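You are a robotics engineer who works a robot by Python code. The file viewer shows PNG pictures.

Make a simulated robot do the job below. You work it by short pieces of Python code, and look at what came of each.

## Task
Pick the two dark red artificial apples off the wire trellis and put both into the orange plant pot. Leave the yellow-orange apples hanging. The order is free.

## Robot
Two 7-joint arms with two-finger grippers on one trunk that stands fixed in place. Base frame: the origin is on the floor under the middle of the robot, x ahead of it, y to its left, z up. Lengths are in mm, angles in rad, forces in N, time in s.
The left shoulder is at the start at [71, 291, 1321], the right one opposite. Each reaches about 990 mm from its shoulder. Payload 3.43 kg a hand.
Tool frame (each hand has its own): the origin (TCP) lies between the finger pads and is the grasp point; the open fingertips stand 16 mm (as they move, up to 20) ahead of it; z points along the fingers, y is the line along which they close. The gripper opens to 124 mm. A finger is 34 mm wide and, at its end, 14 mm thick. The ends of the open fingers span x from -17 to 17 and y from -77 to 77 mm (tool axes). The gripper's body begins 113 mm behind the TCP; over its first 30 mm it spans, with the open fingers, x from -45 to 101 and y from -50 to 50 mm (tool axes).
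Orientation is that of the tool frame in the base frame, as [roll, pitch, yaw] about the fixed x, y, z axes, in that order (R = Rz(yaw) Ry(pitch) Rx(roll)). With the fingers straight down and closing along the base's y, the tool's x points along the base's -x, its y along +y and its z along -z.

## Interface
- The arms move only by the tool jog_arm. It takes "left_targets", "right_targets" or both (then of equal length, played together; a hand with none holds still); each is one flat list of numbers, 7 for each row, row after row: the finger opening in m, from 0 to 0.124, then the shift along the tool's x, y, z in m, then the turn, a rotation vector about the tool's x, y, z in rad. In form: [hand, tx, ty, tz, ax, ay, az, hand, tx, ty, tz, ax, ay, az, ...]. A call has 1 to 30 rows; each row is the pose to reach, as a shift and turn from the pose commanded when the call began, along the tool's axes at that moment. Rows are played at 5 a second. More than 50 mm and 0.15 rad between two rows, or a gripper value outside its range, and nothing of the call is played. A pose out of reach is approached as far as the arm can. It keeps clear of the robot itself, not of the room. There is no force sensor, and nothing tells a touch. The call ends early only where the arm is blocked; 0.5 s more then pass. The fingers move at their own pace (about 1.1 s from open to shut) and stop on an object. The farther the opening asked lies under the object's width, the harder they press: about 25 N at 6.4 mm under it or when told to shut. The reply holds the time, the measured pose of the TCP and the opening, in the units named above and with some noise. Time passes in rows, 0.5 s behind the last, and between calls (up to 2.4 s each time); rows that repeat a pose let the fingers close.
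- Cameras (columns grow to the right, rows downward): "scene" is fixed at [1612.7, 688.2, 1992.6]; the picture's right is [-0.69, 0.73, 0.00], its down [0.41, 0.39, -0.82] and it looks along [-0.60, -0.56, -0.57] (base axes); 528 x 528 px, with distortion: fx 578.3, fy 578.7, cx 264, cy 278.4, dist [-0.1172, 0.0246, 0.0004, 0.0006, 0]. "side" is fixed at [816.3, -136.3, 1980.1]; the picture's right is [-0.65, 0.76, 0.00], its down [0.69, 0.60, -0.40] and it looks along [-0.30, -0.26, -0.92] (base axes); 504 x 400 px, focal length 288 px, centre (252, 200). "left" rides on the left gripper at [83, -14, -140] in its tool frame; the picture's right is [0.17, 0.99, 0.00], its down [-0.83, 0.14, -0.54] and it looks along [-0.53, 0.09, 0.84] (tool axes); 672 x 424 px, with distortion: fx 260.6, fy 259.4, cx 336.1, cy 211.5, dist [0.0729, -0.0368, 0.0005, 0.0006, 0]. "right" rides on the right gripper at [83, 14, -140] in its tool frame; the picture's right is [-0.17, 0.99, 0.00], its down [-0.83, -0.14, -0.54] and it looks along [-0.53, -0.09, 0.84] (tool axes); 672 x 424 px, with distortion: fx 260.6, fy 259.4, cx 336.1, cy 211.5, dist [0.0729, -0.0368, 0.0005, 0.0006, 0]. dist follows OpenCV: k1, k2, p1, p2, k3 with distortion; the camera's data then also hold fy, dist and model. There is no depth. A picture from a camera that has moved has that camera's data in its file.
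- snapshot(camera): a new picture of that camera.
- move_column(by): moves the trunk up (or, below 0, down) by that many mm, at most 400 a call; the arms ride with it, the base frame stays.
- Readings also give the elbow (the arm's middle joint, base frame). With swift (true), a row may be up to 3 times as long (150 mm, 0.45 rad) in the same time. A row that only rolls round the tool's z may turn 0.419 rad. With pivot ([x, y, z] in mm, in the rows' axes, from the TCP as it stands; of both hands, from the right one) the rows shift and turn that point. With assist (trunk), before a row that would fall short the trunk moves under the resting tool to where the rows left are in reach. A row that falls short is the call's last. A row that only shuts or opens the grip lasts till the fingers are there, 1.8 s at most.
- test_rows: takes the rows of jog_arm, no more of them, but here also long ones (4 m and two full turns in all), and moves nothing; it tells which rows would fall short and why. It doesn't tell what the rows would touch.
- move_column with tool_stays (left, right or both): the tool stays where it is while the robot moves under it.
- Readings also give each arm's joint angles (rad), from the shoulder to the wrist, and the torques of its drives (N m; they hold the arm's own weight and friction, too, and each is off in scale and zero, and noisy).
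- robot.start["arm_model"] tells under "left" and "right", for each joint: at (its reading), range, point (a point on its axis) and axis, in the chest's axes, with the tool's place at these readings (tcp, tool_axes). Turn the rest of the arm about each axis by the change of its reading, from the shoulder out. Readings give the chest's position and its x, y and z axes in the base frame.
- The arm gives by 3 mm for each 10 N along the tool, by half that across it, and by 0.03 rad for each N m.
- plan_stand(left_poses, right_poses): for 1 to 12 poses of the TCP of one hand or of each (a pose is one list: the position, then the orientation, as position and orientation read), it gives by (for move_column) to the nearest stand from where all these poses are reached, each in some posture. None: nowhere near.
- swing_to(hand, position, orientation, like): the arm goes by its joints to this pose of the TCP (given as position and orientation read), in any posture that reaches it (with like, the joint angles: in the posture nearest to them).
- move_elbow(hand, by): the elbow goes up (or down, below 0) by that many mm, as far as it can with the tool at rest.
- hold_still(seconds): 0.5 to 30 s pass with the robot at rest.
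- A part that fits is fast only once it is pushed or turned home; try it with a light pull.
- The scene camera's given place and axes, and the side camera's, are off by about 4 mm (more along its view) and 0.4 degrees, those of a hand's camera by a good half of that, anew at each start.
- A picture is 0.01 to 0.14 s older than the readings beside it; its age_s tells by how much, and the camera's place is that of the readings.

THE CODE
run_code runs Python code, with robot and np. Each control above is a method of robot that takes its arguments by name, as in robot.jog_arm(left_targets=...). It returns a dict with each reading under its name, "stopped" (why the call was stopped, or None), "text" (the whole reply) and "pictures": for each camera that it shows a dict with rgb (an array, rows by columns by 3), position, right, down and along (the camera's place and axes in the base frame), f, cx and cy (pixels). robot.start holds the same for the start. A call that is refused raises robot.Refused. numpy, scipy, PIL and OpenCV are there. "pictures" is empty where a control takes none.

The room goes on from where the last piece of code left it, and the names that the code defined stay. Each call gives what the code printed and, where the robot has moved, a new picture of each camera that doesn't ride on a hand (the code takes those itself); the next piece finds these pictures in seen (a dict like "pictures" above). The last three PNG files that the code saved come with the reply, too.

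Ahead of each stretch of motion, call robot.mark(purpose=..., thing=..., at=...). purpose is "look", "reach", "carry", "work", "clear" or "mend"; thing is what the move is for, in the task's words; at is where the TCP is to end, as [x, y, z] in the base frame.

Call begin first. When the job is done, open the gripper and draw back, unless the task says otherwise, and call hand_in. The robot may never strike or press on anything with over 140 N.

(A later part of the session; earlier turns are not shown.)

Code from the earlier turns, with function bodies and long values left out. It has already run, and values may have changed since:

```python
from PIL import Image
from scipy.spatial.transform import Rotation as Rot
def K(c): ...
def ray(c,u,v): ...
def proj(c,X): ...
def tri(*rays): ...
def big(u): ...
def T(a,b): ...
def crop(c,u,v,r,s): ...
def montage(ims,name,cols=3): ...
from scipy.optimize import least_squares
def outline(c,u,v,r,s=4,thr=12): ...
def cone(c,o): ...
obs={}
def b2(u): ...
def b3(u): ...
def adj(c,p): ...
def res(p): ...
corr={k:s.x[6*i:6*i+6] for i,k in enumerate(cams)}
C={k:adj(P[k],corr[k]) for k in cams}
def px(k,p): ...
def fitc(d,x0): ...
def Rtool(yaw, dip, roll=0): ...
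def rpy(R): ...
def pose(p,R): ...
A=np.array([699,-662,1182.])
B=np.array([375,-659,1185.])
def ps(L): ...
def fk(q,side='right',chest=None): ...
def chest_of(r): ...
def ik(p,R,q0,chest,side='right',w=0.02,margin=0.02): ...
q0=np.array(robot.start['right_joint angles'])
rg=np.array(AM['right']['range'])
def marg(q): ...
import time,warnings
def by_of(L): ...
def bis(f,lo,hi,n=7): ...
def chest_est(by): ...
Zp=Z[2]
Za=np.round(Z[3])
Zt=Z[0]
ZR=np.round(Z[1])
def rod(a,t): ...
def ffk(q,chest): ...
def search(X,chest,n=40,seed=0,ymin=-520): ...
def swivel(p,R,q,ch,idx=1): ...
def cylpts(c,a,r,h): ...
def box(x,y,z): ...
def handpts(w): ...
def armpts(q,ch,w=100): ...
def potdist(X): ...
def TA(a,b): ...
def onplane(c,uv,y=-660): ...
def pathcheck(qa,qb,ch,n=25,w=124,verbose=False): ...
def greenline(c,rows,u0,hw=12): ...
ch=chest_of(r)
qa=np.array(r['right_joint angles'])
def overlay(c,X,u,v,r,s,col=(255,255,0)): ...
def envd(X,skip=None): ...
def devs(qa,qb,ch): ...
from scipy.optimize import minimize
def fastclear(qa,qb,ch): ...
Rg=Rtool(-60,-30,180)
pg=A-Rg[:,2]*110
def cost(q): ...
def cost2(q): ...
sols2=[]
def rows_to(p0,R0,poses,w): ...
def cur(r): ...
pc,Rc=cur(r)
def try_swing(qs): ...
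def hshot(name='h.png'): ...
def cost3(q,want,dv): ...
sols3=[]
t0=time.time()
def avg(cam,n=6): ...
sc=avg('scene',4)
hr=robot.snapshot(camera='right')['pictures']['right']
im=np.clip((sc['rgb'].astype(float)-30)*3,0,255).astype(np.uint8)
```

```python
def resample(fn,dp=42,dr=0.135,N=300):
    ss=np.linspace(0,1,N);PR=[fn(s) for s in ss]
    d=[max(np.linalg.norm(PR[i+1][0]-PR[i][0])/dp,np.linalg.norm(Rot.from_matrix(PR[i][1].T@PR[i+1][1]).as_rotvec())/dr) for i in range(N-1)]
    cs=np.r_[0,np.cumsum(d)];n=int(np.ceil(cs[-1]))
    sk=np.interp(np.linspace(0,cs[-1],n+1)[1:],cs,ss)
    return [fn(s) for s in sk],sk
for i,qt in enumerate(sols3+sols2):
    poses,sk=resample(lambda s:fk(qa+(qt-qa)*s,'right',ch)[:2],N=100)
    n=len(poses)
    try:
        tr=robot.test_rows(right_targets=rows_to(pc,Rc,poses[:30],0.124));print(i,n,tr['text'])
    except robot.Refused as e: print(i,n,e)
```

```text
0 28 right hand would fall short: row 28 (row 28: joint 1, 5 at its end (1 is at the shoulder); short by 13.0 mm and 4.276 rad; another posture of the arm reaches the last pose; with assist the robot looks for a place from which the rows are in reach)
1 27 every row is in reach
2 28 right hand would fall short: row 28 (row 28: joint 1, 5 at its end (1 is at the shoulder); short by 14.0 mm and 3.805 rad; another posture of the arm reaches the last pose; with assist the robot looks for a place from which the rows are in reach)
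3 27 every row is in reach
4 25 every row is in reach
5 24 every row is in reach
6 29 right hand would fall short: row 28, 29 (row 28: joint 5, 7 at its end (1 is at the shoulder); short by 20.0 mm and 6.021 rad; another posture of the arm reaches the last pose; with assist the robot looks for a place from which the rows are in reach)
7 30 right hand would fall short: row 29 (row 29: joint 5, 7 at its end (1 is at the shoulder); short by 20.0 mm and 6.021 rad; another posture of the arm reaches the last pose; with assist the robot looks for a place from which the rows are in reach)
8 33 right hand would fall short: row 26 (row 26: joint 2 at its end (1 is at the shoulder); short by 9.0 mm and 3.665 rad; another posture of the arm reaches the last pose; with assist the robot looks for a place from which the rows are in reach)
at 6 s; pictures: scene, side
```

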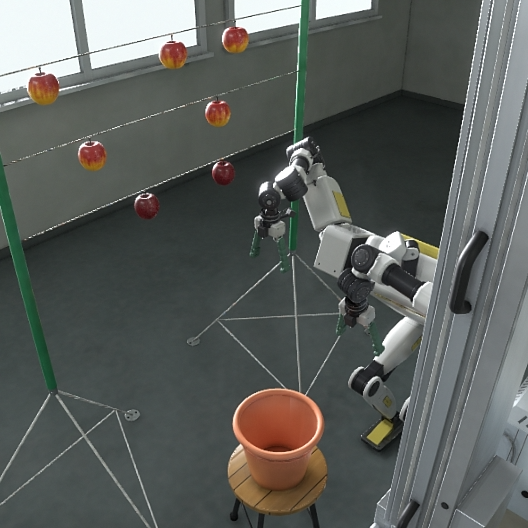

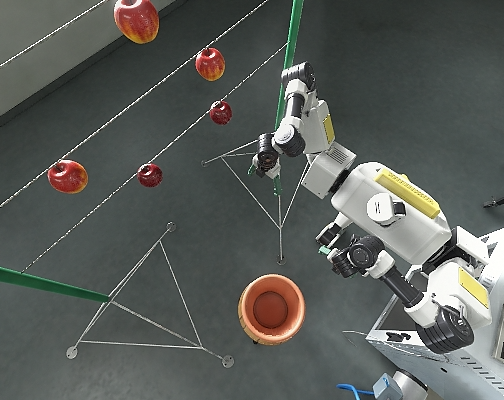

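```python
def ffk2(q,chest):
    t,R=chest;pts=[];ax=[]
    for i in range(7):
        p=Zp[i];pts.append(R@p+t);ax.append(R@Za[i]);Ri=rod(Za[i],q[i]);t=t+R@(p-Ri@p);R=R@Ri
    return R@Zt+t,R@ZR,np.array(pts),np.array(ax)
def logR(R):
    c=np.clip((np.trace(R)-1)/2,-1,1);a=np.arccos(c);v=np.array([R[2,1]-R[1,2],R[0,2]-R[2,0],R[1,0]-R[0,1]])/2
    return v if a<1e-6 else v*a/np.sin(a)
def follow(q,poses,ch,pull=None,k=0.0,sub=2):
    q=np.array(q,float);Q=[];E=[];pp,Rp=ffk(q,ch)[:2]
    for p1,R1 in poses:
        dv=logR(Rp.T@R1);n=np.linalg.norm(dv)
        for j in range(1,sub+1):
            p=pp+(p1-pp)*j/sub;R=Rp@rod(dv/n,n*j/sub) if n>1e-9 else R1
            for it in range(3):
                t,Rt,pts,ax=ffk2(q,ch)
                J=np.r_[np.cross(ax,t-pts).T/1000,ax.T*.3]
                e=np.r_[(p-t)/1000,logR(R@Rt.T)*.3]
                free=np.ones(7,bool);dq0=(k*(pull-q)/sub if (pull is not None and it==0) else np.zeros(7))
                for _ in range(3):
                    Jf=J*free;Ji=Jf.T@np.linalg.inv(Jf@Jf.T+1e-5*np.eye(6))
                    dq=Ji@e+(dq0*free-Ji@(Jf@dq0))
                    bad=free&(((q+dq<rg[:,0]+.005)&(dq<0))|((q+dq>rg[:,1]-.005)&(dq>0)))
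                    if not bad.any():break
                    free&=~bad
                q=np.clip(q+np.clip(dq,-.2,.2),rg[:,0]+.005,rg[:,1]-.005)
        t,Rt,_=ffk(q,ch);Q.append(q.copy());E.append(np.linalg.norm(t-p1)+300*np.linalg.norm(logR(R1@Rt.T)));pp,Rp=p1,R1
    return np.array(Q),np.array(E)
def qcheck(Q,ch,w=124,skip=None,lim=120):
    best={}
    for i,q in enumerate(Q):
        for k,X in armpts(q,ch,w).items():
            for o,v in envd(X,skip).items():
                if v<best.get(o,(1e9,))[0]: best[o]=(int(v),k,i)
    return {k:v for k,v in best.items() if v[0]<lim}
def bez(Pts,s):
    Pts=np.array(Pts,float)
    while len(Pts)>1: Pts=Pts[:-1]*(1-s)+Pts[1:]*s
    return Pts[0]
def path_ydr(ps,angs): return lambda s:(bez(ps,s),Rtool(*bez(angs,s)))
mid=rg.mean(1)
RA=Rtool(-50,-30);preA=A-RA[:,2]*110
for name,ps_,an in [('straight',[pc,preA],[(0,90,0),(-50,-30,0)]),
   ('dip',[pc,(560,-430,800),(640,-470,950),preA],[(0,90,0),(10,20,0),(0,-20,0),(-50,-30,0)]),
   ('dip2',[pc,(520,-400,860),(660,-400,960),preA],[(0,90,0),(40,30,0),(20,-30,0),(-50,-30,0)])]:
    poses,_=resample(path_ydr(ps_,an),N=100)
    Q,E=follow(qa,poses,ch)
    print(name,len(poses),'maxerr',E.max().round(1),Q[-1].round(2),qcheck(Q,ch));print(Q[::3].round(2))
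    print(robot.test_rows(right_targets=rows_to(pc,Rc,poses[:30],0.124))['text'])
```

```text
straight 17 maxerr 252.2 [ 0.6   2.    0.41  2.26 -0.5  -1.74  2.15] {'wire': (48, 'elb', 14), 'post': (12, 'elb', 6), 'A': (67, 'fing', 16), 'B': (76, 'elb', 16)}
[[ 1.25  2.37  0.24  2.25 -1.45  0.96  2.33]
 [ 1.42  2.28  0.26  2.29 -1.4   0.7   2.57]
 [ 1.47  2.24  0.28  2.4  -1.34  0.33  2.81]
 [ 1.44  2.45  0.05  2.49 -1.03 -0.16  2.98]
 [ 1.26  2.45 -0.08  2.49 -0.9  -0.77  2.98]
 [ 1.05  2.02  0.32  2.44 -0.84 -1.55  2.58]]
right hand would fall short: row 10, 11, 12, 13, 14, 15, 16, 17 (row 10: joint 2, 4, 7 at its end (1 is at the shoulder); short by 9.0 mm and 0.07 rad; another posture of the arm reaches the last pose; with assist the robot looks for a place from which the rows are in reach)
dip 19 maxerr 203.7 [ 0.59  1.99  0.43  2.26 -0.52 -1.74  2.15] {'wire': (51, 'elb', 15), 'post': (-12, 'elb', 5), 'A': (67, 'fing', 18), 'B': (76, 'elb', 15)}
[[ 1.25  2.31  0.26  2.33 -1.4   0.91  2.38]
 [ 1.5   2.28 -0.05  2.49 -1.02  0.53  2.52]
 [ 1.55  2.28 -0.18  2.49 -0.84  0.23  2.5 ]
 [ 1.52  2.28 -0.14  2.49 -0.84 -0.05  2.61]
 [ 1.39  2.28 -0.14  2.49 -0.84 -0.55  2.77]
 [ 0.71  2.16  0.16  2.48 -0.95 -1.59  2.99]
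 [ 0.59  1.99  0.43  2.26 -0.52 -1.74  2.15]]
right hand would fall short: row 5, 6, 7, 8, 9, 10, 11, 12, 13, 14, 15, 16, 17, 18, 19 (row 5: joint 2, 4 at its end (1 is at the shoulder); short by 19.0 mm and 0.14 rad; another posture of the arm reaches the last pose; with assist the robot looks for a place from which the rows are in reach)
dip2 22 maxerr 149.1 [ 1.69  0.76 -0.42  2.22  1.45 -0.83 -0.78] {'wire': (57, 'elb', 0), 'post': (-14, 'elb', 12), 'A': (67, 'fing', 21), 'B': (103, 'j6', 0)}
[[ 1.24  2.34  0.27  2.31 -1.4   0.95  2.31]
 [ 1.47  2.06  0.22  2.44 -1.32  0.7   2.34]
 [ 1.61  2.48 -0.52  2.51 -0.36  0.38  2.21]
 [ 1.66  2.33 -0.83  2.51 -0.01  0.07  1.98]
 [ 2.25  1.99 -1.32  2.51 -0.02 -0.31  1.69]
 [ 2.86  1.77 -2.05  2.51  0.48 -0.75  1.13]
 [ 1.69  1.32 -1.11  2.45  1.45 -0.97 -0.  ]
 [ 1.69  0.76 -0.42  2.22  1.45 -0.83 -0.78]]
right hand would fall short: row 8, 9, 10, 11, 12, 13, 14, 15, 16, 17, 18, 19, 20, 21, 22 (row 8: joint 2, 4 at its end (1 is at the shoulder); short by 19.0 mm and 0.14 rad; another posture of the arm reaches the last pose; with assist the robot looks for a place from which the rows are in reach)
at 6 s; pictures: scene, side
```

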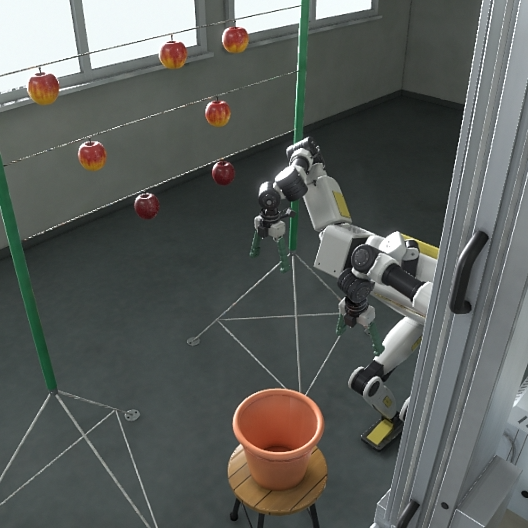

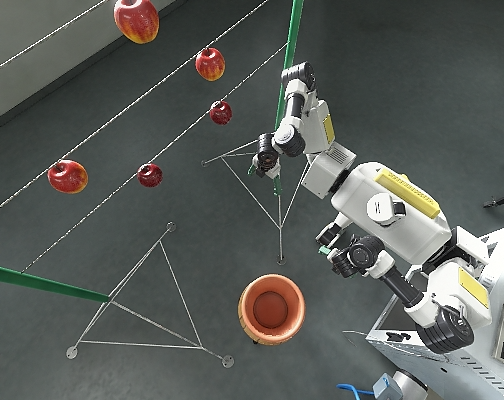

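```python
def sphere_clear(t,R,p,lefthand=(440,-31)):
    cc=np.array([p[3],p[4],p[5],(p[3]+p[4])/2,t,t-R[:,2]*140+R[:,0]*25]);rad=np.array([72,72,66,50,78,85])
    dd=np.array([np.hypot(cc[:,1]+660,cc[:,2]-1238),np.hypot(cc[:,0]+(cc[:,2]-700)*.03,cc[:,1]+657)-21,np.linalg.norm(cc-B,axis=1)-43,
        np.hypot(np.hypot(cc[:,0]-700,cc[:,1]+115)-129,cc[:,2]-635)-11,np.hypot(cc[:,0]-lefthand[0],cc[:,1]-lefthand[1])-80,np.linalg.norm(cc-A,axis=1)-43+np.array([0,0,0,0,70,0])])-rad
    return dd.min(1)
def design(qend0,up,N=22,want=75):
    ss=np.linspace(0,1,N+1)
    def unpack(x): return np.r_[[qa],x.reshape(3,7)]
    def f(x):
        Pq=unpack(x);r=[];prev=None
        for i,s in enumerate(ss):
            q=bez(Pq,s);t,R,p,ax=ffk2(q,ch)
            if prev is not None:
                dq=q-prev[2]
                J=np.r_[np.cross(ax,t-p).T/1000,ax.T*.3];n=np.linalg.svd(J)[2][-1]
                r+=list((t-prev[0])/45)+list(logR(prev[1].T@R)/0.14)+list(dq/0.35)+[abs(n@dq)/0.04]
                w=min(want,50+12*i)
                r+=list(np.maximum(0,w-sphere_clear(t,R,p))/6)
                mg=min(0.2,0.04*i)
                r+=list(np.maximum(0,mg-np.minimum(q-rg[:,0],rg[:,1]-q))*15)
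            prev=(t,R,q)
        r+=list((A-R[:,2]*110-t)/2)+[R[2,1]*40,(R[2,2]-0.5)*15,max(0,R[1,2]+0.5)*40,max(0,q[1]-0.6)*20]
        return np.array(r)
    x0=np.array([qa+(qend0-qa)*s+np.array([-.3,0,0,-.3,0,0,0])*(s<1) for s in (1/3,2/3,1)]).ravel()
    s=least_squares(f,x0,max_nfev=30,diff_step=1e-4)
    return unpack(s.x),s.cost
des=[];t0=time.time()
for qe in [[1.7,0,.4,2.2,.3,-.5,2.1],[1.7,0,.4,2.2,.3,-.5,-1.0]]:
    Pq,c=design(np.array(qe),1);des.append(Pq)
    poses,sk=resample(lambda s:ffk(bez(Pq,s),ch)[:2],N=100)
    Q,E=follow(qa,poses,ch)
    print(round(c,1),len(poses),'err',E.max().round(1),'t',round(time.time()-t0),qcheck(Q,ch));print(Pq.round(2))
    for i in list(range(0,len(poses),3))+[-1]:
        print(i,poses[i][0].round(),poses[i][1][:,2].round(2),Q[i].round(2),ffk(Q[i],ch)[2][3].round(),np.linalg.norm(logR(Rc.T@poses[i][1])).round(2))
```

```text
37.6 29 err 0.0 t 7 {'wire': (53, 'elb', 1), 'post': (64, 'elb', 1), 'A': (69, 'fing', 27), 'B': (69, 'j5', 3), 'pot': (62, 'elb', 28)}
[[ 1.18  2.41  0.24  2.26 -1.46  1.02  2.26]
 [ 0.77  0.36  0.15  2.3  -0.24  0.14  3.32]
 [ 0.79  0.66  0.22  2.39 -0.34 -0.44  2.57]
 [ 1.61 -0.05  0.25  2.09  0.56 -0.24  2.12]]
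0 [ 399. -441.  892.] [ 0.04  0.11 -0.99] [ 1.15  2.28  0.23  2.26 -1.37  0.97  2.33] [ 109. -578. 1163.] 0.13
3 [ 471. -379.  833.] [ 0.14  0.47 -0.87] [ 1.09  1.92  0.2   2.27 -1.13  0.79  2.51] [ 159. -651. 1051.] 0.51
6 [ 524. -309.  818.] [ 0.25  0.74 -0.63] [ 1.07  1.58  0.16  2.28 -0.95  0.62  2.65] [ 194. -676.  927.] 0.9
9 [ 568. -259.  838.] [ 0.37  0.88 -0.3 ] [ 1.01  1.24  0.21  2.29 -0.86  0.44  2.73] [ 220. -657.  799.] 1.27
12 [ 608. -244.  878.] [0.51 0.86 0.04] [ 0.95  0.98  0.23  2.3  -0.69  0.27  2.79] [ 226. -614.  708.] 1.64
15 [ 647. -270.  925.] [0.65 0.68 0.33] [ 0.94  0.74  0.24  2.3  -0.51  0.08  2.78] [ 232. -557.  638.] 2.01
18 [ 677. -333.  975.] [0.74 0.38 0.55] [ 0.98  0.53  0.25  2.3  -0.32 -0.1   2.7 ] [ 251. -492.  592.] 2.37
21 [ 686. -420. 1033.] [0.72 0.02 0.7 ] [ 1.1   0.34  0.27  2.26 -0.11 -0.23  2.53] [ 299. -427.  575.] 2.73
24 [ 673. -508. 1087.] [ 0.57 -0.33  0.75] [ 1.31  0.15  0.29  2.2   0.13 -0.28  2.32] [ 373. -359.  592.] 3.12
27 [ 659. -571. 1113.] [ 0.4  -0.64  0.66] [ 1.54 -0.04  0.3   2.12  0.4  -0.25  2.15] [ 446. -286.  645.] 2.79
-1 [ 659. -581. 1115.] [ 0.36 -0.72  0.6 ] [ 1.63 -0.11  0.31  2.09  0.49 -0.24  2.1 ] [ 466. -259.  670.] 2.66
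37.2 23 err 0.0 t 12 {'wire': (52, 'elb', 2), 'post': (74, 'elb', 0), 'A': (60, 'fing', 20), 'B': (69, 'j5', 4)}
[[ 1.18  2.41  0.24  2.26 -1.46  1.02  2.26]
 [ 0.73  0.93 -0.14  2.17 -0.65 -0.98  2.43]
 [ 0.74  1.29  0.19  2.47  0.03 -1.33  0.67]
 [ 1.39  0.6  -0.02  2.22  0.85 -0.62 -0.42]]
0 [ 403. -464.  897.] [ 0.06  0.02 -1.  ] [ 1.15  2.33  0.22  2.26 -1.4   0.91  2.27] [ 105. -566. 1175.] 0.08
3 [ 501. -474.  828.] [ 0.28  0.11 -0.95] [ 1.08  2.08  0.14  2.25 -1.22  0.53  2.27] [ 147. -626. 1102.] 0.34
6 [ 605. -453.  772.] [ 0.57  0.22 -0.79] [ 0.99  1.8   0.07  2.24 -1.    0.1   2.18] [ 182. -666. 1003.] 0.68
9 [ 686. -434.  763.] [ 0.83  0.21 -0.51] [ 0.92  1.47  0.07  2.26 -0.79 -0.35  1.96] [ 202. -674.  878.] 1.04
12 [ 726. -451.  806.] [ 0.98  0.03 -0.21] [ 0.88  1.22  0.08  2.29 -0.48 -0.73  1.55] [ 206. -653.  783.] 1.36
15 [ 725. -495.  899.] [ 0.98 -0.2   0.07] [ 0.93  1.02  0.1   2.32 -0.06 -0.94  0.9 ] [ 222. -620.  717.] 1.64
18 [ 698. -538. 1009.] [ 0.88 -0.33  0.34] [ 1.09  0.86  0.08  2.31  0.34 -0.91  0.26] [ 264. -585.  681.] 1.92
21 [ 653. -585. 1097.] [ 0.64 -0.5   0.58] [ 1.31  0.66  0.03  2.25  0.71 -0.71 -0.28] [ 339. -527.  659.] 2.23
-1 [ 639. -597. 1112.] [ 0.54 -0.57  0.62] [ 1.39  0.57  0.01  2.22  0.82 -0.62 -0.43] [ 369. -500.  657.] 2.31
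at 6 s; pictures: none, as the robot has not moved
```

```python
Pq=des[1]
poses,sk=resample(lambda s:ffk(bez(Pq,s),ch)[:2],N=150)
pe,Re=poses[-1]
print(pe,Re,(A-pe)@Re)
for nm,pull,k in [('none',None,0),('mid',mid,.05),('mid',mid,.2),('start',q0,.05),('start',q0,.2),('zero',np.zeros(7),.1)]:
    Q,E=follow(qa,poses,ch,pull,k);print(nm,k,'err',E.max().round(1),Q[-1].round(2),qcheck(Q,ch))
fin=[(pe+Re[:,2]*d,Re) for d in (40,80,110)]
print(robot.test_rows(right_targets=rows_to(pc,Rc,poses+fin,0.124))['text'])
```

```text
[ 638.824 -597.258 1111.998] [[ 0.423  0.728  0.54 ]
 [-0.447  0.686 -0.575]
 [-0.788  0.002  0.615]] [ -0.781  -0.455 112.749]
none 0 err 0.0 [ 1.39  0.57  0.01  2.22  0.82 -0.62 -0.43] {'wire': (52, 'elb', 2), 'post': (74, 'elb', 0), 'A': (60, 'fing', 20), 'B': (69, 'j5', 4)}
mid 0.05 err 0.0 [ 1.39  0.66 -0.07  2.22  0.93 -0.63 -0.4 ] {'wire': (53, 'elb', 2), 'post': (74, 'elb', 0), 'A': (60, 'fing', 20), 'B': (69, 'j5', 4)}
mid 0.2 err 0.0 [ 1.39  0.54  0.04  2.22  0.78 -0.61 -0.43] {'wire': (50, 'elb', 3), 'post': (73, 'elb', 0), 'A': (60, 'fing', 20), 'B': (70, 'j5', 4)}
start 0.05 err 0.0 [ 1.39  0.61 -0.02  2.22  0.86 -0.63 -0.41] {'wire': (51, 'elb', 2), 'post': (73, 'elb', 1), 'A': (60, 'fing', 20), 'B': (69, 'j5', 4)}
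start 0.2 err 55.5 [-0.85  1.72  1.57  2.16  1.45 -0.82  0.15] {'wire': (51, 'elb', 2), 'post': (71, 'elb', 2), 'A': (50, 'fing', 21), 'B': (68, 'j5', 4)}
zero 0.1 err 55.5 [-0.82  1.72  1.54  2.16  1.45 -0.82  0.15] {'wire': (53, 'elb', 2), 'post': (70, 'elb', 2), 'A': (50, 'fing', 21), 'B': (68, 'j5', 4)}
every row is in reach
at 6 s; pictures: scene, side
```

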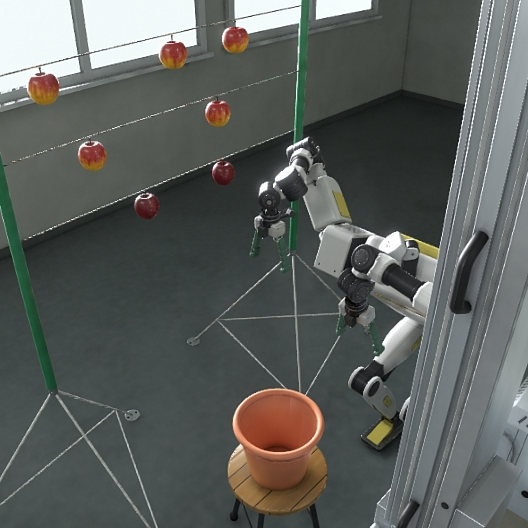

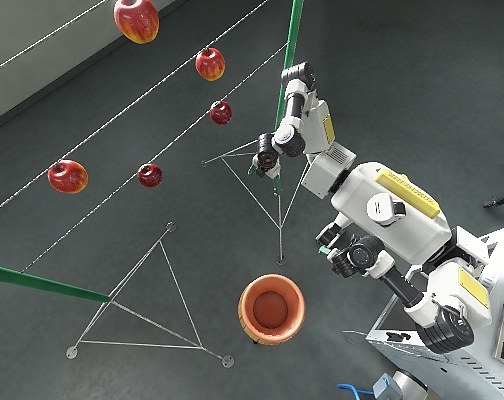

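```python
robot.mark(purpose="reach",thing="dark red apple (the far one)",at=[699,-662,1182])
r=robot.jog_arm(right_targets=rows_to(pc,Rc,poses,0.124))
print(r['text']);h1=hshot()
```

```text
time: 10.8
left_position: [420.8, -30.8, 837.9]
left_orientation: [-3.136, -0.268, -3.14]
left_width: 123.7
left_joint angles: [2.957, 0.009, -1.438, 1.787, -1.461, 0.843, -2.822]
left_joint torques: [19.03, 4.05, 8.63, -4.87, 0.25, 0.12, 0.06]
left_elbow: [487.4, 263.3, 1124.8]
right_position: [639.8, -596.2, 1111.6]
right_orientation: [0.003, 0.909, -0.811]
right_width: 124.1
right_joint angles: [1.393, 0.709, -0.113, 2.213, 0.974, -0.641, -0.382]
right_joint torques: [17.03, 12.99, 4.9, 4.81, -1.03, 0.68, 0.14]
right_elbow: [353.0, -538.6, 681.9]
right joints allow a turn about the tool's z of: [3.491, -2.618]
trunk travel left (down, up): [-75.0, 516.0]
chest position: [151.9, 0.4, 925.9]
chest axes: [[0.6876, 0.0001, -0.7261], [-0.0001, 1.0, 0.0], [0.7261, 0.0001, 0.6876]]
at 11 s; pictures: scene, side, h.png
```

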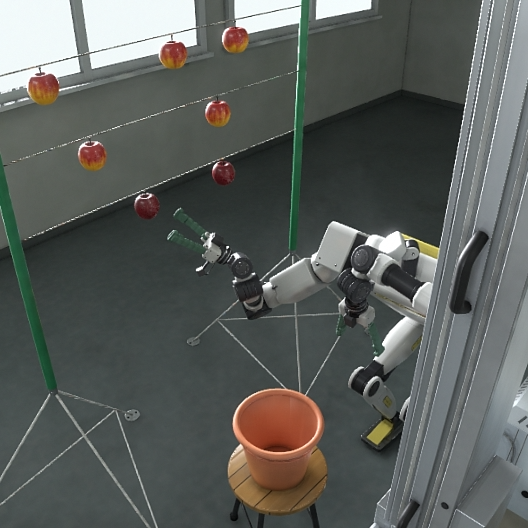

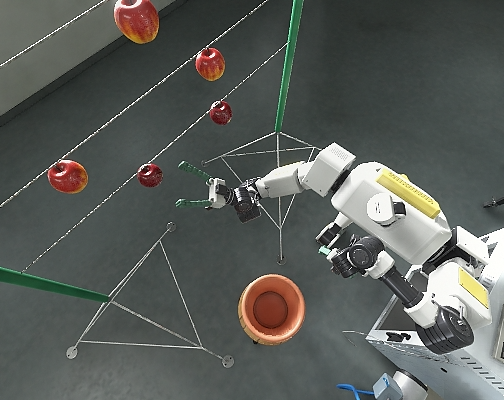

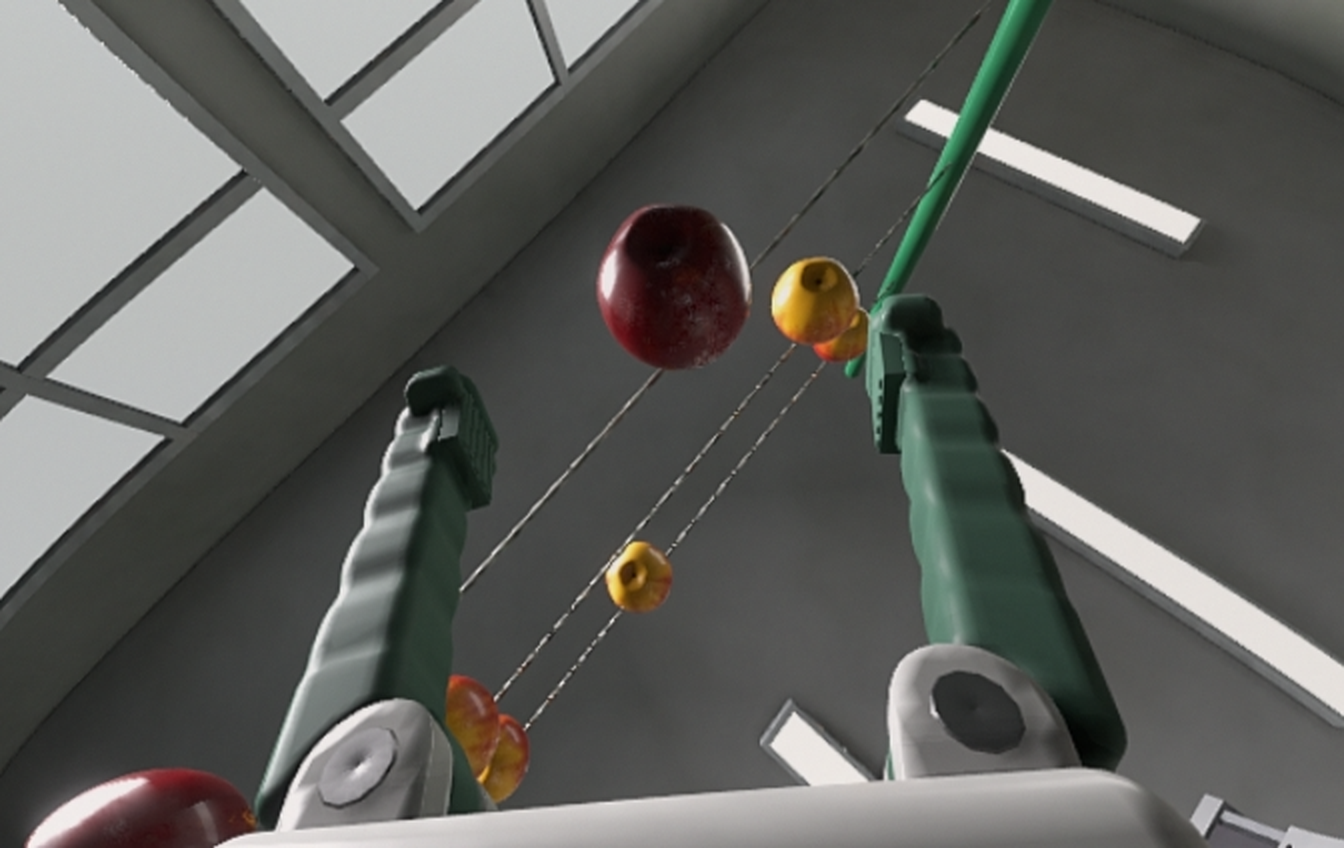

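```python
S={k:adj(seen[k],corr[k]) for k in ['scene','side']}
pc,Rc=cur(r);ch=chest_of(r)
man_o=[b2(p) for p in [(597,285),(604,250),(625,218),(650,205),(690,205),(720,217),(742,248),(751,290),(743,330),(715,360),(677,370),(640,358),(610,325)]]
d,a=cone(h1,np.repeat(np.array(man_o),3,axis=0))
rs=[(h1['position'],d),ray(C['scene'],*obs[('A','scene')]),ray(C['side'],*obs[('A','side')]),ray(C['right'],*obs[('A','right')])]
X,e=tri(*rs);print(X,np.round(e,1),'diam',2*np.linalg.norm(X-h1['position'])*np.sin(a),'tool',(X-pc)@Rc)
print('prior A in tool',(A-pc)@Rc, 'miss',np.linalg.norm(np.cross(A-h1['position'],d)))
tips=np.array([[0,62+7,16],[0,-69,16]])@Rc.T+pc
montage([overlay(S['scene'],np.r_[tips,[X]],170,220,45,10),overlay(S['side'],np.r_[tips,[X]],175,185,45,10)],'m.png',2)
```

```text
[ 700.234 -661.977 1181.092] [2.5 2.1 1.1 0.4] diam 77.09323876546804 tool [  0.064  -1.153 113.167]
prior A in tool [ -1.164  -2.064 113.07 ] miss 4.017070783827907
at 11 s; pictures: m.png
```

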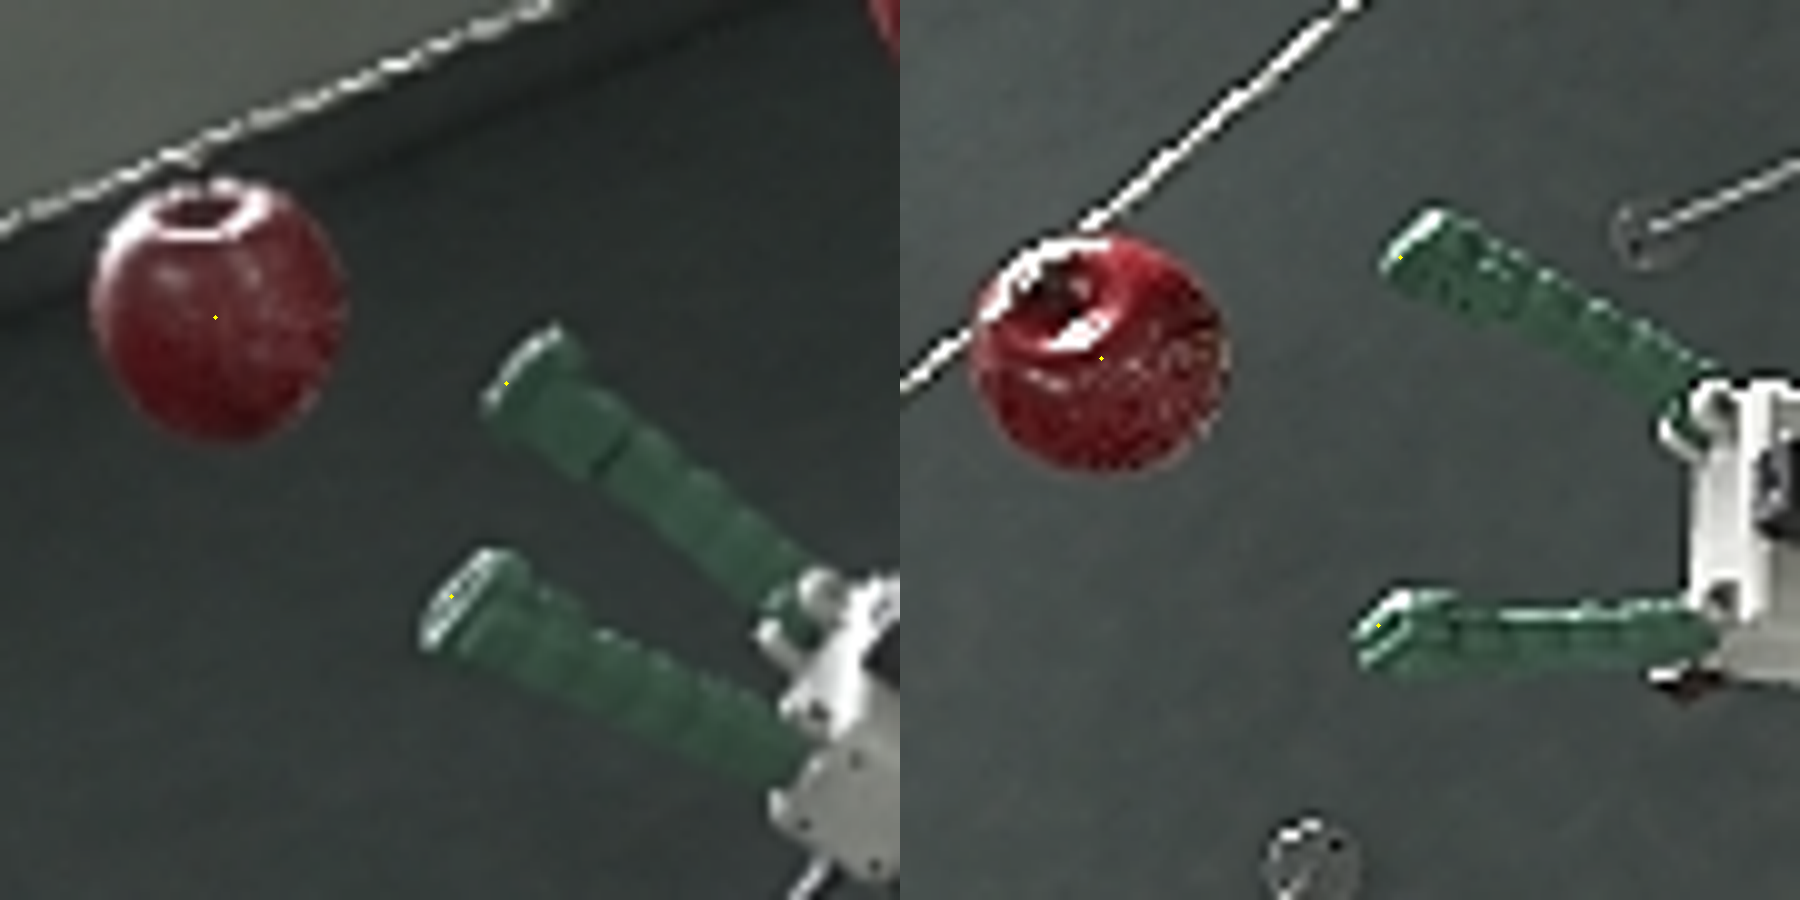

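```python
A=X.copy()
gA=A+np.array([0,0,2.5])+Rc[:,2]*2
ps_=[(pc+(gA-pc)*s,Rc) for s in (0.25,0.55,0.8,0.94,1,1,1)]
robot.mark(purpose="reach",thing="dark red apple (the far one)",at=[round(float(a)) for a in gA])
r=robot.jog_arm(right_targets=rows_to(pc,Rc,ps_,[.124,.124,.12,.112,.104,.10,.06]))
print(r['text']);h2=hshot()
```

```text
time: 13.3
left_position: [420.8, -31.0, 837.9]
left_orientation: [-3.136, -0.268, 3.141]
left_width: 123.7
left_joint angles: [2.96, 0.007, -1.436, 1.785, -1.463, 0.846, -2.822]
left_joint torques: [19.43, 3.01, 8.37, -5.04, 0.23, 0.18, 0.0]
left_elbow: [487.0, 261.9, 1125.4]
right_position: [701.1, -665.1, 1183.5]
right_orientation: [0.003, 0.904, -0.809]
right_width: 72.4
right_joint angles: [1.625, 0.81, -0.108, 1.881, 0.688, -0.653, -0.063]
right_joint torques: [20.63, 12.68, 5.07, 4.82, -0.29, 0.8, 0.06]
right_elbow: [382.9, -567.8, 747.8]
right joints allow a turn about the tool's z of: [3.84, -3.316]
trunk travel left (down, up): [-75.0, 516.0]
chest position: [152.9, -0.3, 924.3]
chest axes: [[0.687, 0.0, -0.7267], [0.0, 1.0, 0.0], [0.7267, 0.0, 0.687]]
at 13 s; pictures: scene, side, h.png
```

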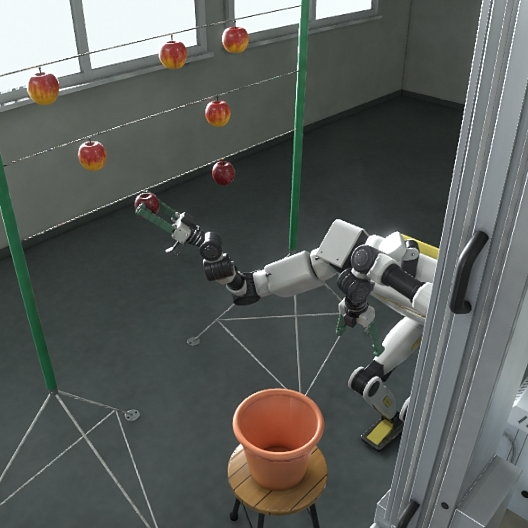

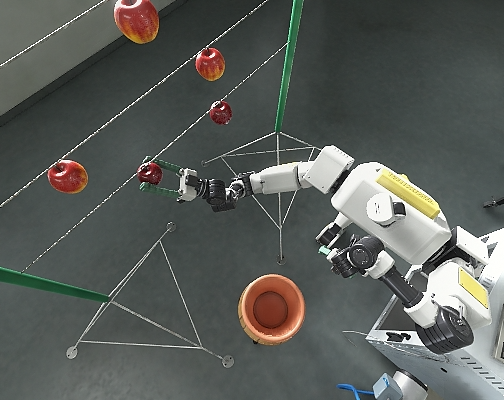

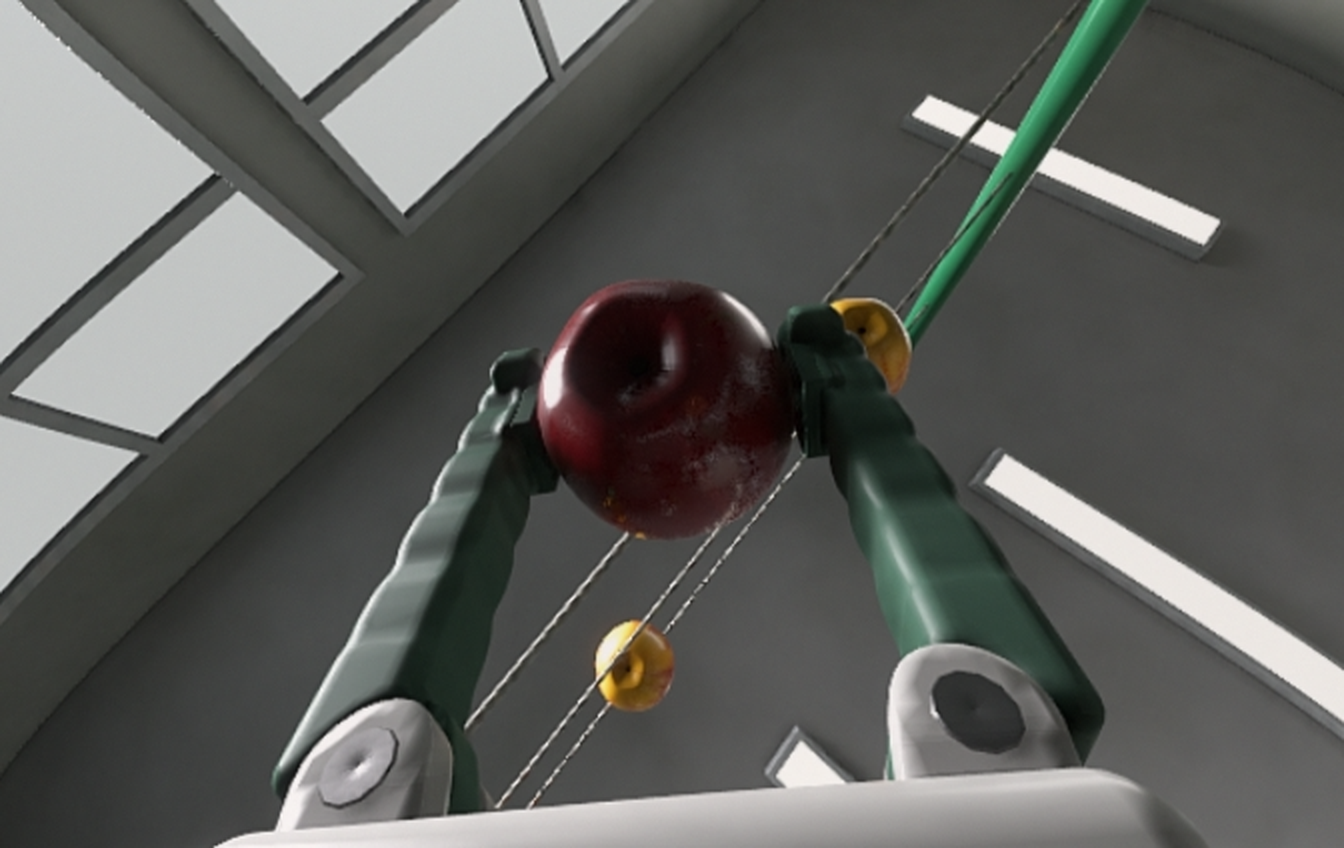

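```python
pc,Rc=cur(r);qA=np.array(r['right_joint angles'])
def pluck(pc,Rc,apple,tilts,pulls):
    piv=np.array([apple[0],apple[1],1233.]);out=[]
    for a,d in zip(tilts,pulls):
        Rw=Rot.from_rotvec(Rc[:,1]*a).as_matrix()
        out.append((piv+Rw@(pc-piv+np.array([0,0,-d])),Rw@Rc))
    return out
ps_=pluck(pc,Rc,A,[.04,.09,.14,.19,.23,.26],[1.5,4,7.5,12,17,22])
print(ps_[-1][0],ps_[-1][1][:,2])
Q,E=follow(qA,ps_,chest_of(r));print(Q[-1],E.max(),qcheck(Q,chest_of(r),76,'A'))
print(robot.test_rows(right_targets=rows_to(pc,Rc,ps_,0.06))['text'])
assert ps_[-1][1][2,2]<Rc[2,2] and E.max()<1
robot.mark(purpose="work",thing="dark red apple (the far one): pick it off the wire",at=[round(float(a)) for a in ps_[-1][0]])
r=robot.jog_arm(right_targets=rows_to(pc,Rc,ps_,0.06))
print(r['text']);h3=hshot()
sc=robot.snapshot(camera='scene')['pictures']['scene'];sd=robot.snapshot(camera='side')['pictures']['side']
montage([crop(sc,155,210,45,10),crop(sd,160,180,45,10)],'m.png',2)
```

```text
[ 688.376 -651.702 1163.168] [ 0.632 -0.667  0.396]
[ 1.74   0.751 -0.164  1.998  0.927 -1.027 -0.389] 0.0001739811410822151 {'wire': (36, 'fing', 0)}
every row is in reach
time: 14.9
left_position: [420.7, -31.0, 837.9]
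left_orientation: [-3.136, -0.268, 3.141]
left_width: 123.7
left_joint angles: [2.96, 0.007, -1.436, 1.785, -1.463, 0.846, -2.822]
left_joint torques: [18.99, 3.76, 8.6, -4.97, 0.3, 0.15, 0.05]
left_elbow: [487.0, 261.9, 1125.4]
right_position: [687.0, -652.2, 1165.0]
right_orientation: [-0.002, 1.166, -0.824]
right_width: 72.4
right_joint angles: [1.752, 0.754, -0.182, 1.995, 0.953, -1.031, -0.41]
right_joint torques: [21.18, 9.91, 4.12, 3.62, -0.98, 0.84, 0.05]
right_elbow: [415.0, -551.2, 767.3]
right joints allow a turn about the tool's z of: [3.84, -3.316]
trunk travel left (down, up): [-75.0, 516.0]
chest position: [152.8, -0.4, 924.2]
chest axes: [[0.687, 0.0001, -0.7267], [0.0, 1.0, 0.0001], [0.7267, 0.0, 0.687]]
at 15 s; pictures: scene, side, h.png, m.png
```

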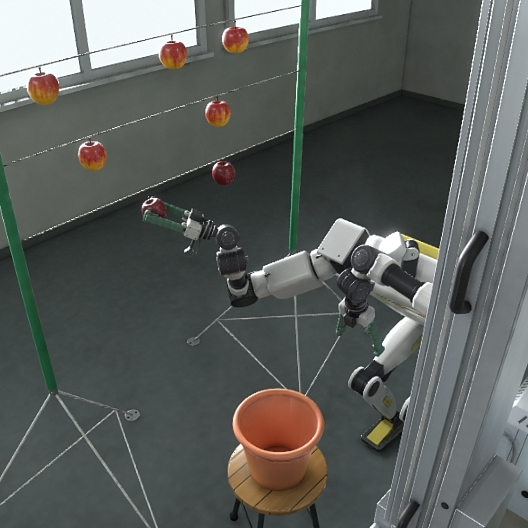

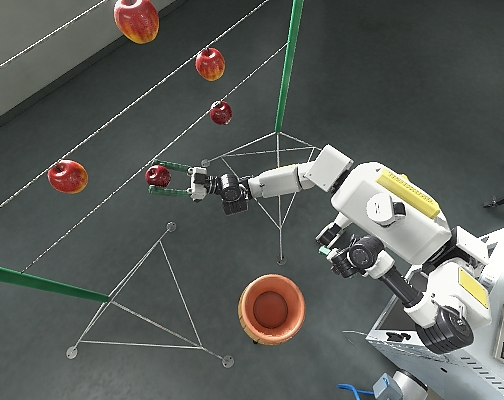

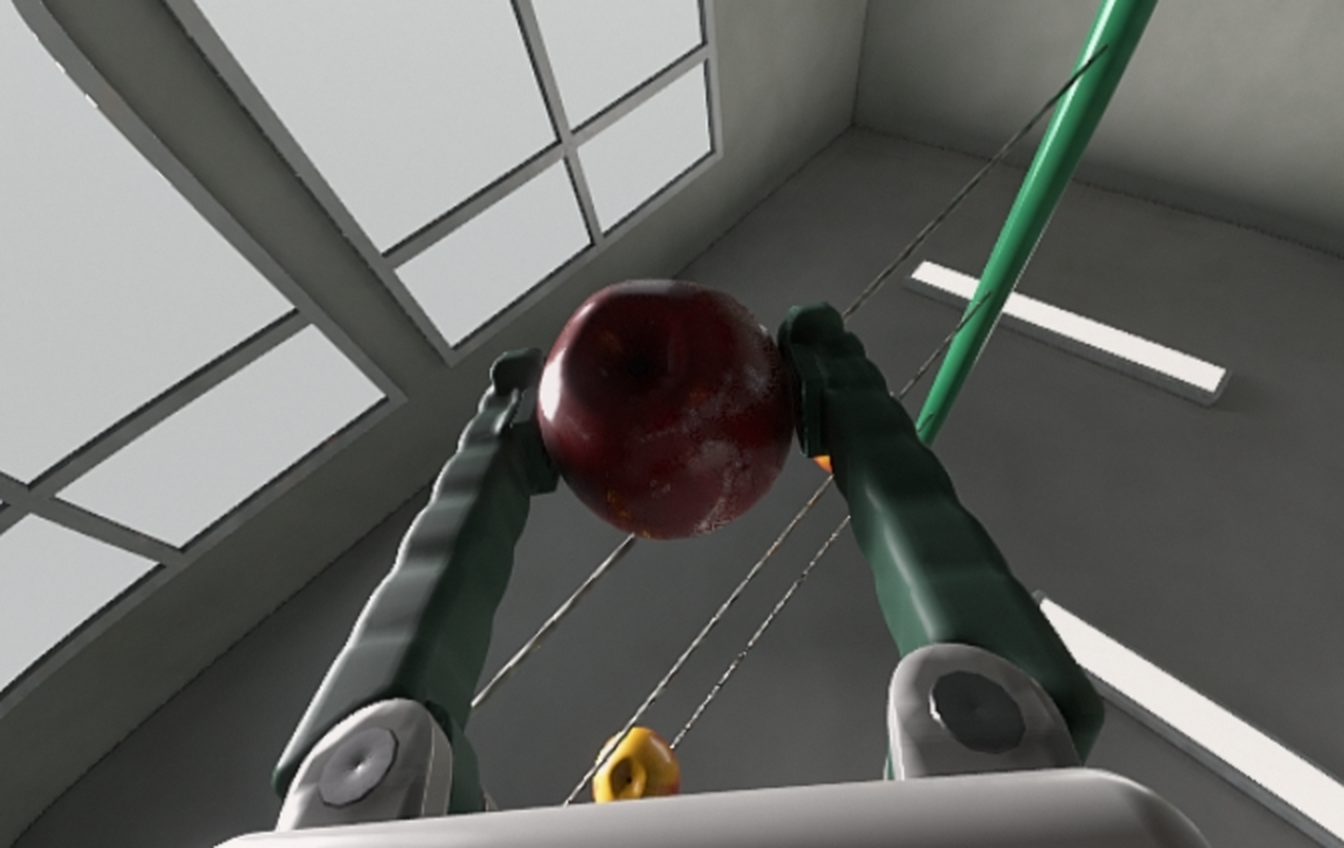

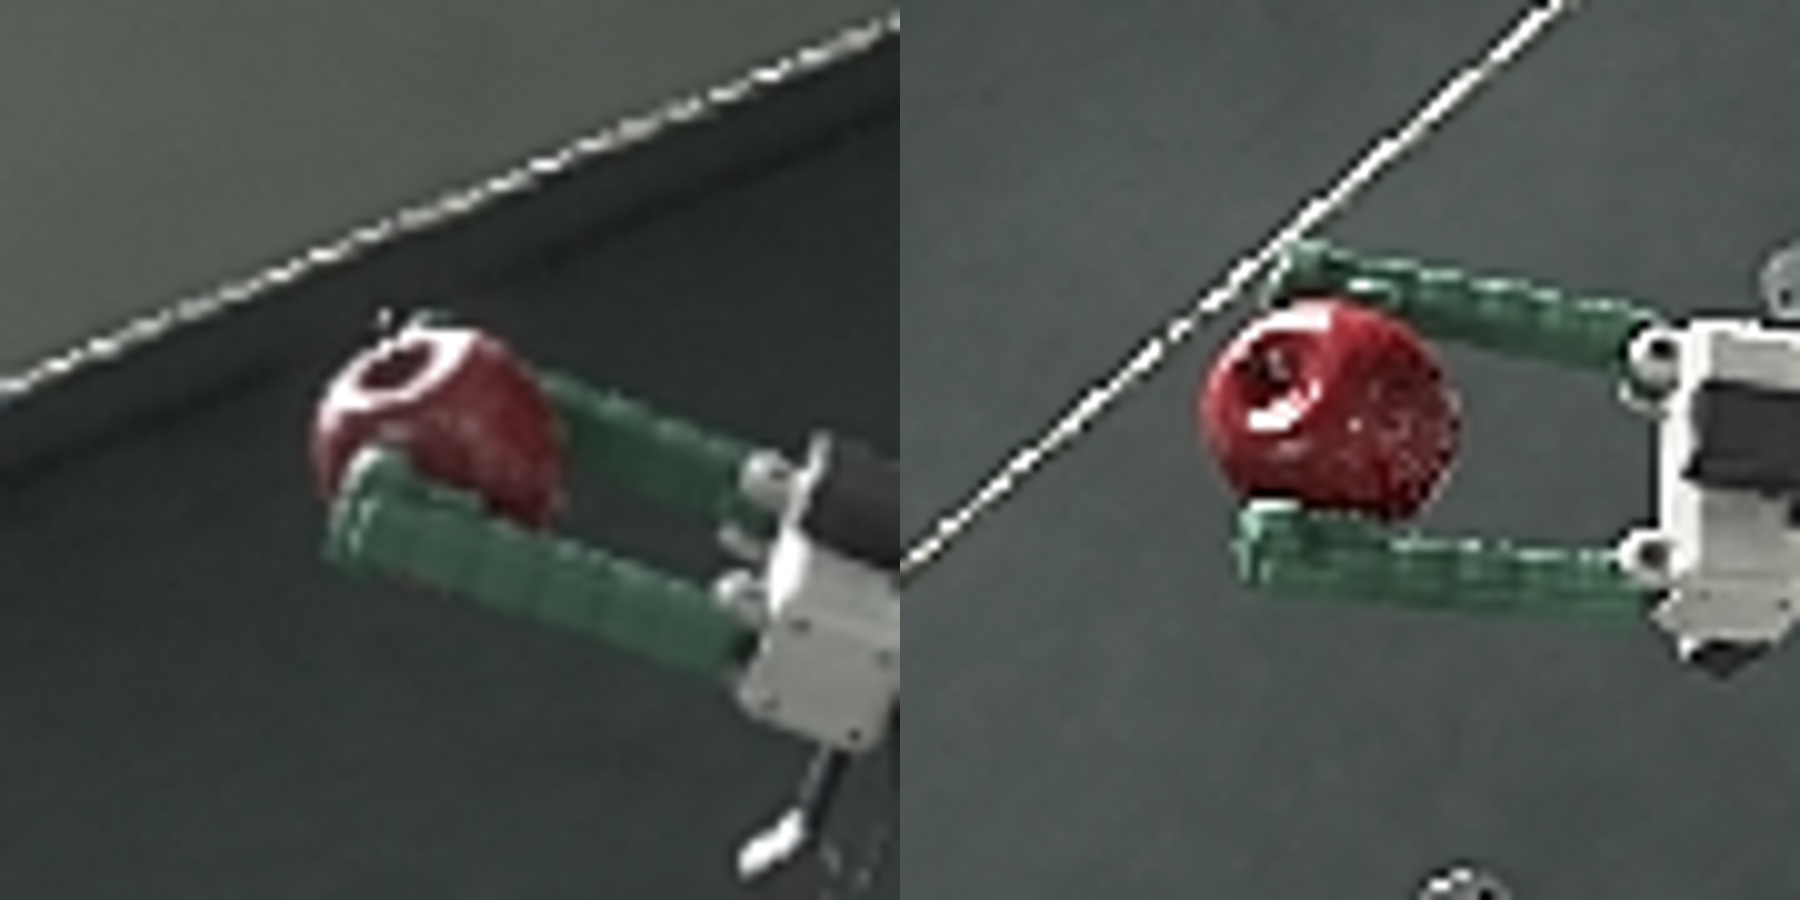

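```python
def chest_est(by):
    s=-by/400;th=0.4427+s*(0.8128-0.4427)
    return np.array([52.3+s*100,0,1329.9-s*404.5]),Rot.from_rotvec([0,th,0]).as_matrix()
def best_grasp(X,chest,qi,back=100):
    def f(x):
        q1=x[:7];q2=x[7:];t,R,p=ffk(q1,chest);t2,R2,p2=ffk(q2,chest)
        r=list((t-X)/2)+[R[2,1]*25,max(0,R[2,2]-.75)*30,max(0,R[2,0])*10]+list((t2+R2[:,2]*back-X)/3)+list(logR(R.T@R2)*12)+list((q1-q2)*.7)
        for q in (q1,q2): r+=list(np.maximum(0,.25-np.minimum(q-rg[:,0],rg[:,1]-q))*12)
        r+=[max(0,-560-p[3,1])/20]
        return np.array(r)
    s=least_squares(f,np.r_[qi,qi],max_nfev=80);return s.x[:7],s.x[7:],s.cost
for by in [-220,-250,-280,-310]:
    c_=chest_est(by)
    p=np.array([732,-106,460.]);R=Rtool(15,90)
    q,e1,e2=ik(p,R,[1.5,-.2,-.2,0.6,0,-1.3,0],c_)
    o=swivel(p,R,q,c_)
    print(by,'pot err %.1f'%e1,q.round(2),'min clear',{k:int(min(potdist(armpts(a[1],c_,92)[k]) for a in o[::3])) for k in ['body','cam','fing','j6','j5','fore']} if o else None)
    for qi in [[1.5,0,.55,2.3,.5,0,-1.3],[1.9,-.1,1.2,1.9,-.3,.8,-1.5]]:
        q1,q2,c=best_grasp(B,c_,np.array(qi));t,R,p=ffk(q1,c_)
        print('    B',round(c,2),q1.round(2),q2.round(2),R[:,2].round(2),p[3].round(),ffk(q2,c_)[2][3].round())
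```

```text
-220 pot err 2.5 [ 1.56 -0.24 -0.18  0.18  0.   -1.11  0.03] min clear None
    B 0.03 [ 1.13  0.03  0.58  2.06  0.61  0.63 -1.29] [ 1.07 -0.13  0.53  1.96  0.65  0.89 -1.22] [-0.39 -0.53  0.75] [ 325. -320.  768.] [ 306. -256.  757.]
    B 0.03 [ 1.44 -0.08  0.98  1.83  0.04  1.05 -1.77] [ 1.41 -0.15  0.98  1.64  0.05  1.31 -1.76] [-0.59 -0.3   0.75] [ 411. -286.  838.] [ 401. -259.  829.]
-250 pot err 0.0 [ 1.41 -0.21 -0.22  0.61  0.02 -1.37  0.02] min clear {'body': 14, 'cam': 29, 'fing': 11, 'j6': 41, 'j5': 35, 'fore': 53}
    B 0.03 [ 1.25  0.04  0.62  2.06  0.53  0.64 -1.41] [ 1.18 -0.12  0.58  1.95  0.57  0.9  -1.36] [-0.44 -0.49  0.75] [ 360. -324.  756.] [ 340. -261.  742.]
    B 0.03 [ 1.48 -0.06  0.93  1.89  0.07  0.95 -1.78] [ 1.43 -0.15  0.93  1.72  0.08  1.22 -1.76] [-0.58 -0.32  0.75] [ 422. -293.  812.] [ 409. -258.  799.]
-280 pot err 0.0 [ 1.37 -0.19 -0.24  0.82  0.02 -1.51  0.02] min clear {'body': 14, 'cam': 29, 'fing': 11, 'j6': 39, 'j5': 23, 'fore': 31}
    B 0.03 [ 1.29  0.14  0.54  2.05  0.63  0.6  -1.47] [ 1.23 -0.03  0.49  1.96  0.67  0.86 -1.41] [-0.47 -0.47  0.75] [ 372. -359.  735.] [ 355. -296.  715.]
    B 0.03 [ 1.55 -0.05  0.92  1.93  0.04  0.87 -1.81] [ 1.48 -0.15  0.92  1.79  0.04  1.13 -1.81] [-0.57 -0.33  0.75] [ 440. -298.  794.] [ 422. -258.  775.]
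-310 pot err 0.0 [ 1.36 -0.18 -0.25  0.97  0.02 -1.63  0.03] min clear {'body': 14, 'cam': 29, 'fing': 11, 'j6': 39, 'j5': 13, 'fore': 16}
    B 0.03 [ 1.43  0.08  0.63  2.07  0.44  0.57 -1.58] [ 1.33 -0.08  0.59  2.    0.47  0.82 -1.54] [-0.48 -0.46  0.75] [ 411. -342.  728.] [ 386. -280.  702.]
    B 0.03 [ 1.6  -0.    0.86  1.94  0.08  0.81 -1.85] [ 1.52 -0.11  0.86  1.82  0.08  1.07 -1.84] [-0.58 -0.32  0.75] [ 452. -315.  771.] [ 434. -271.  748.]
at 15 s; pictures: none, as the robot has not moved
```

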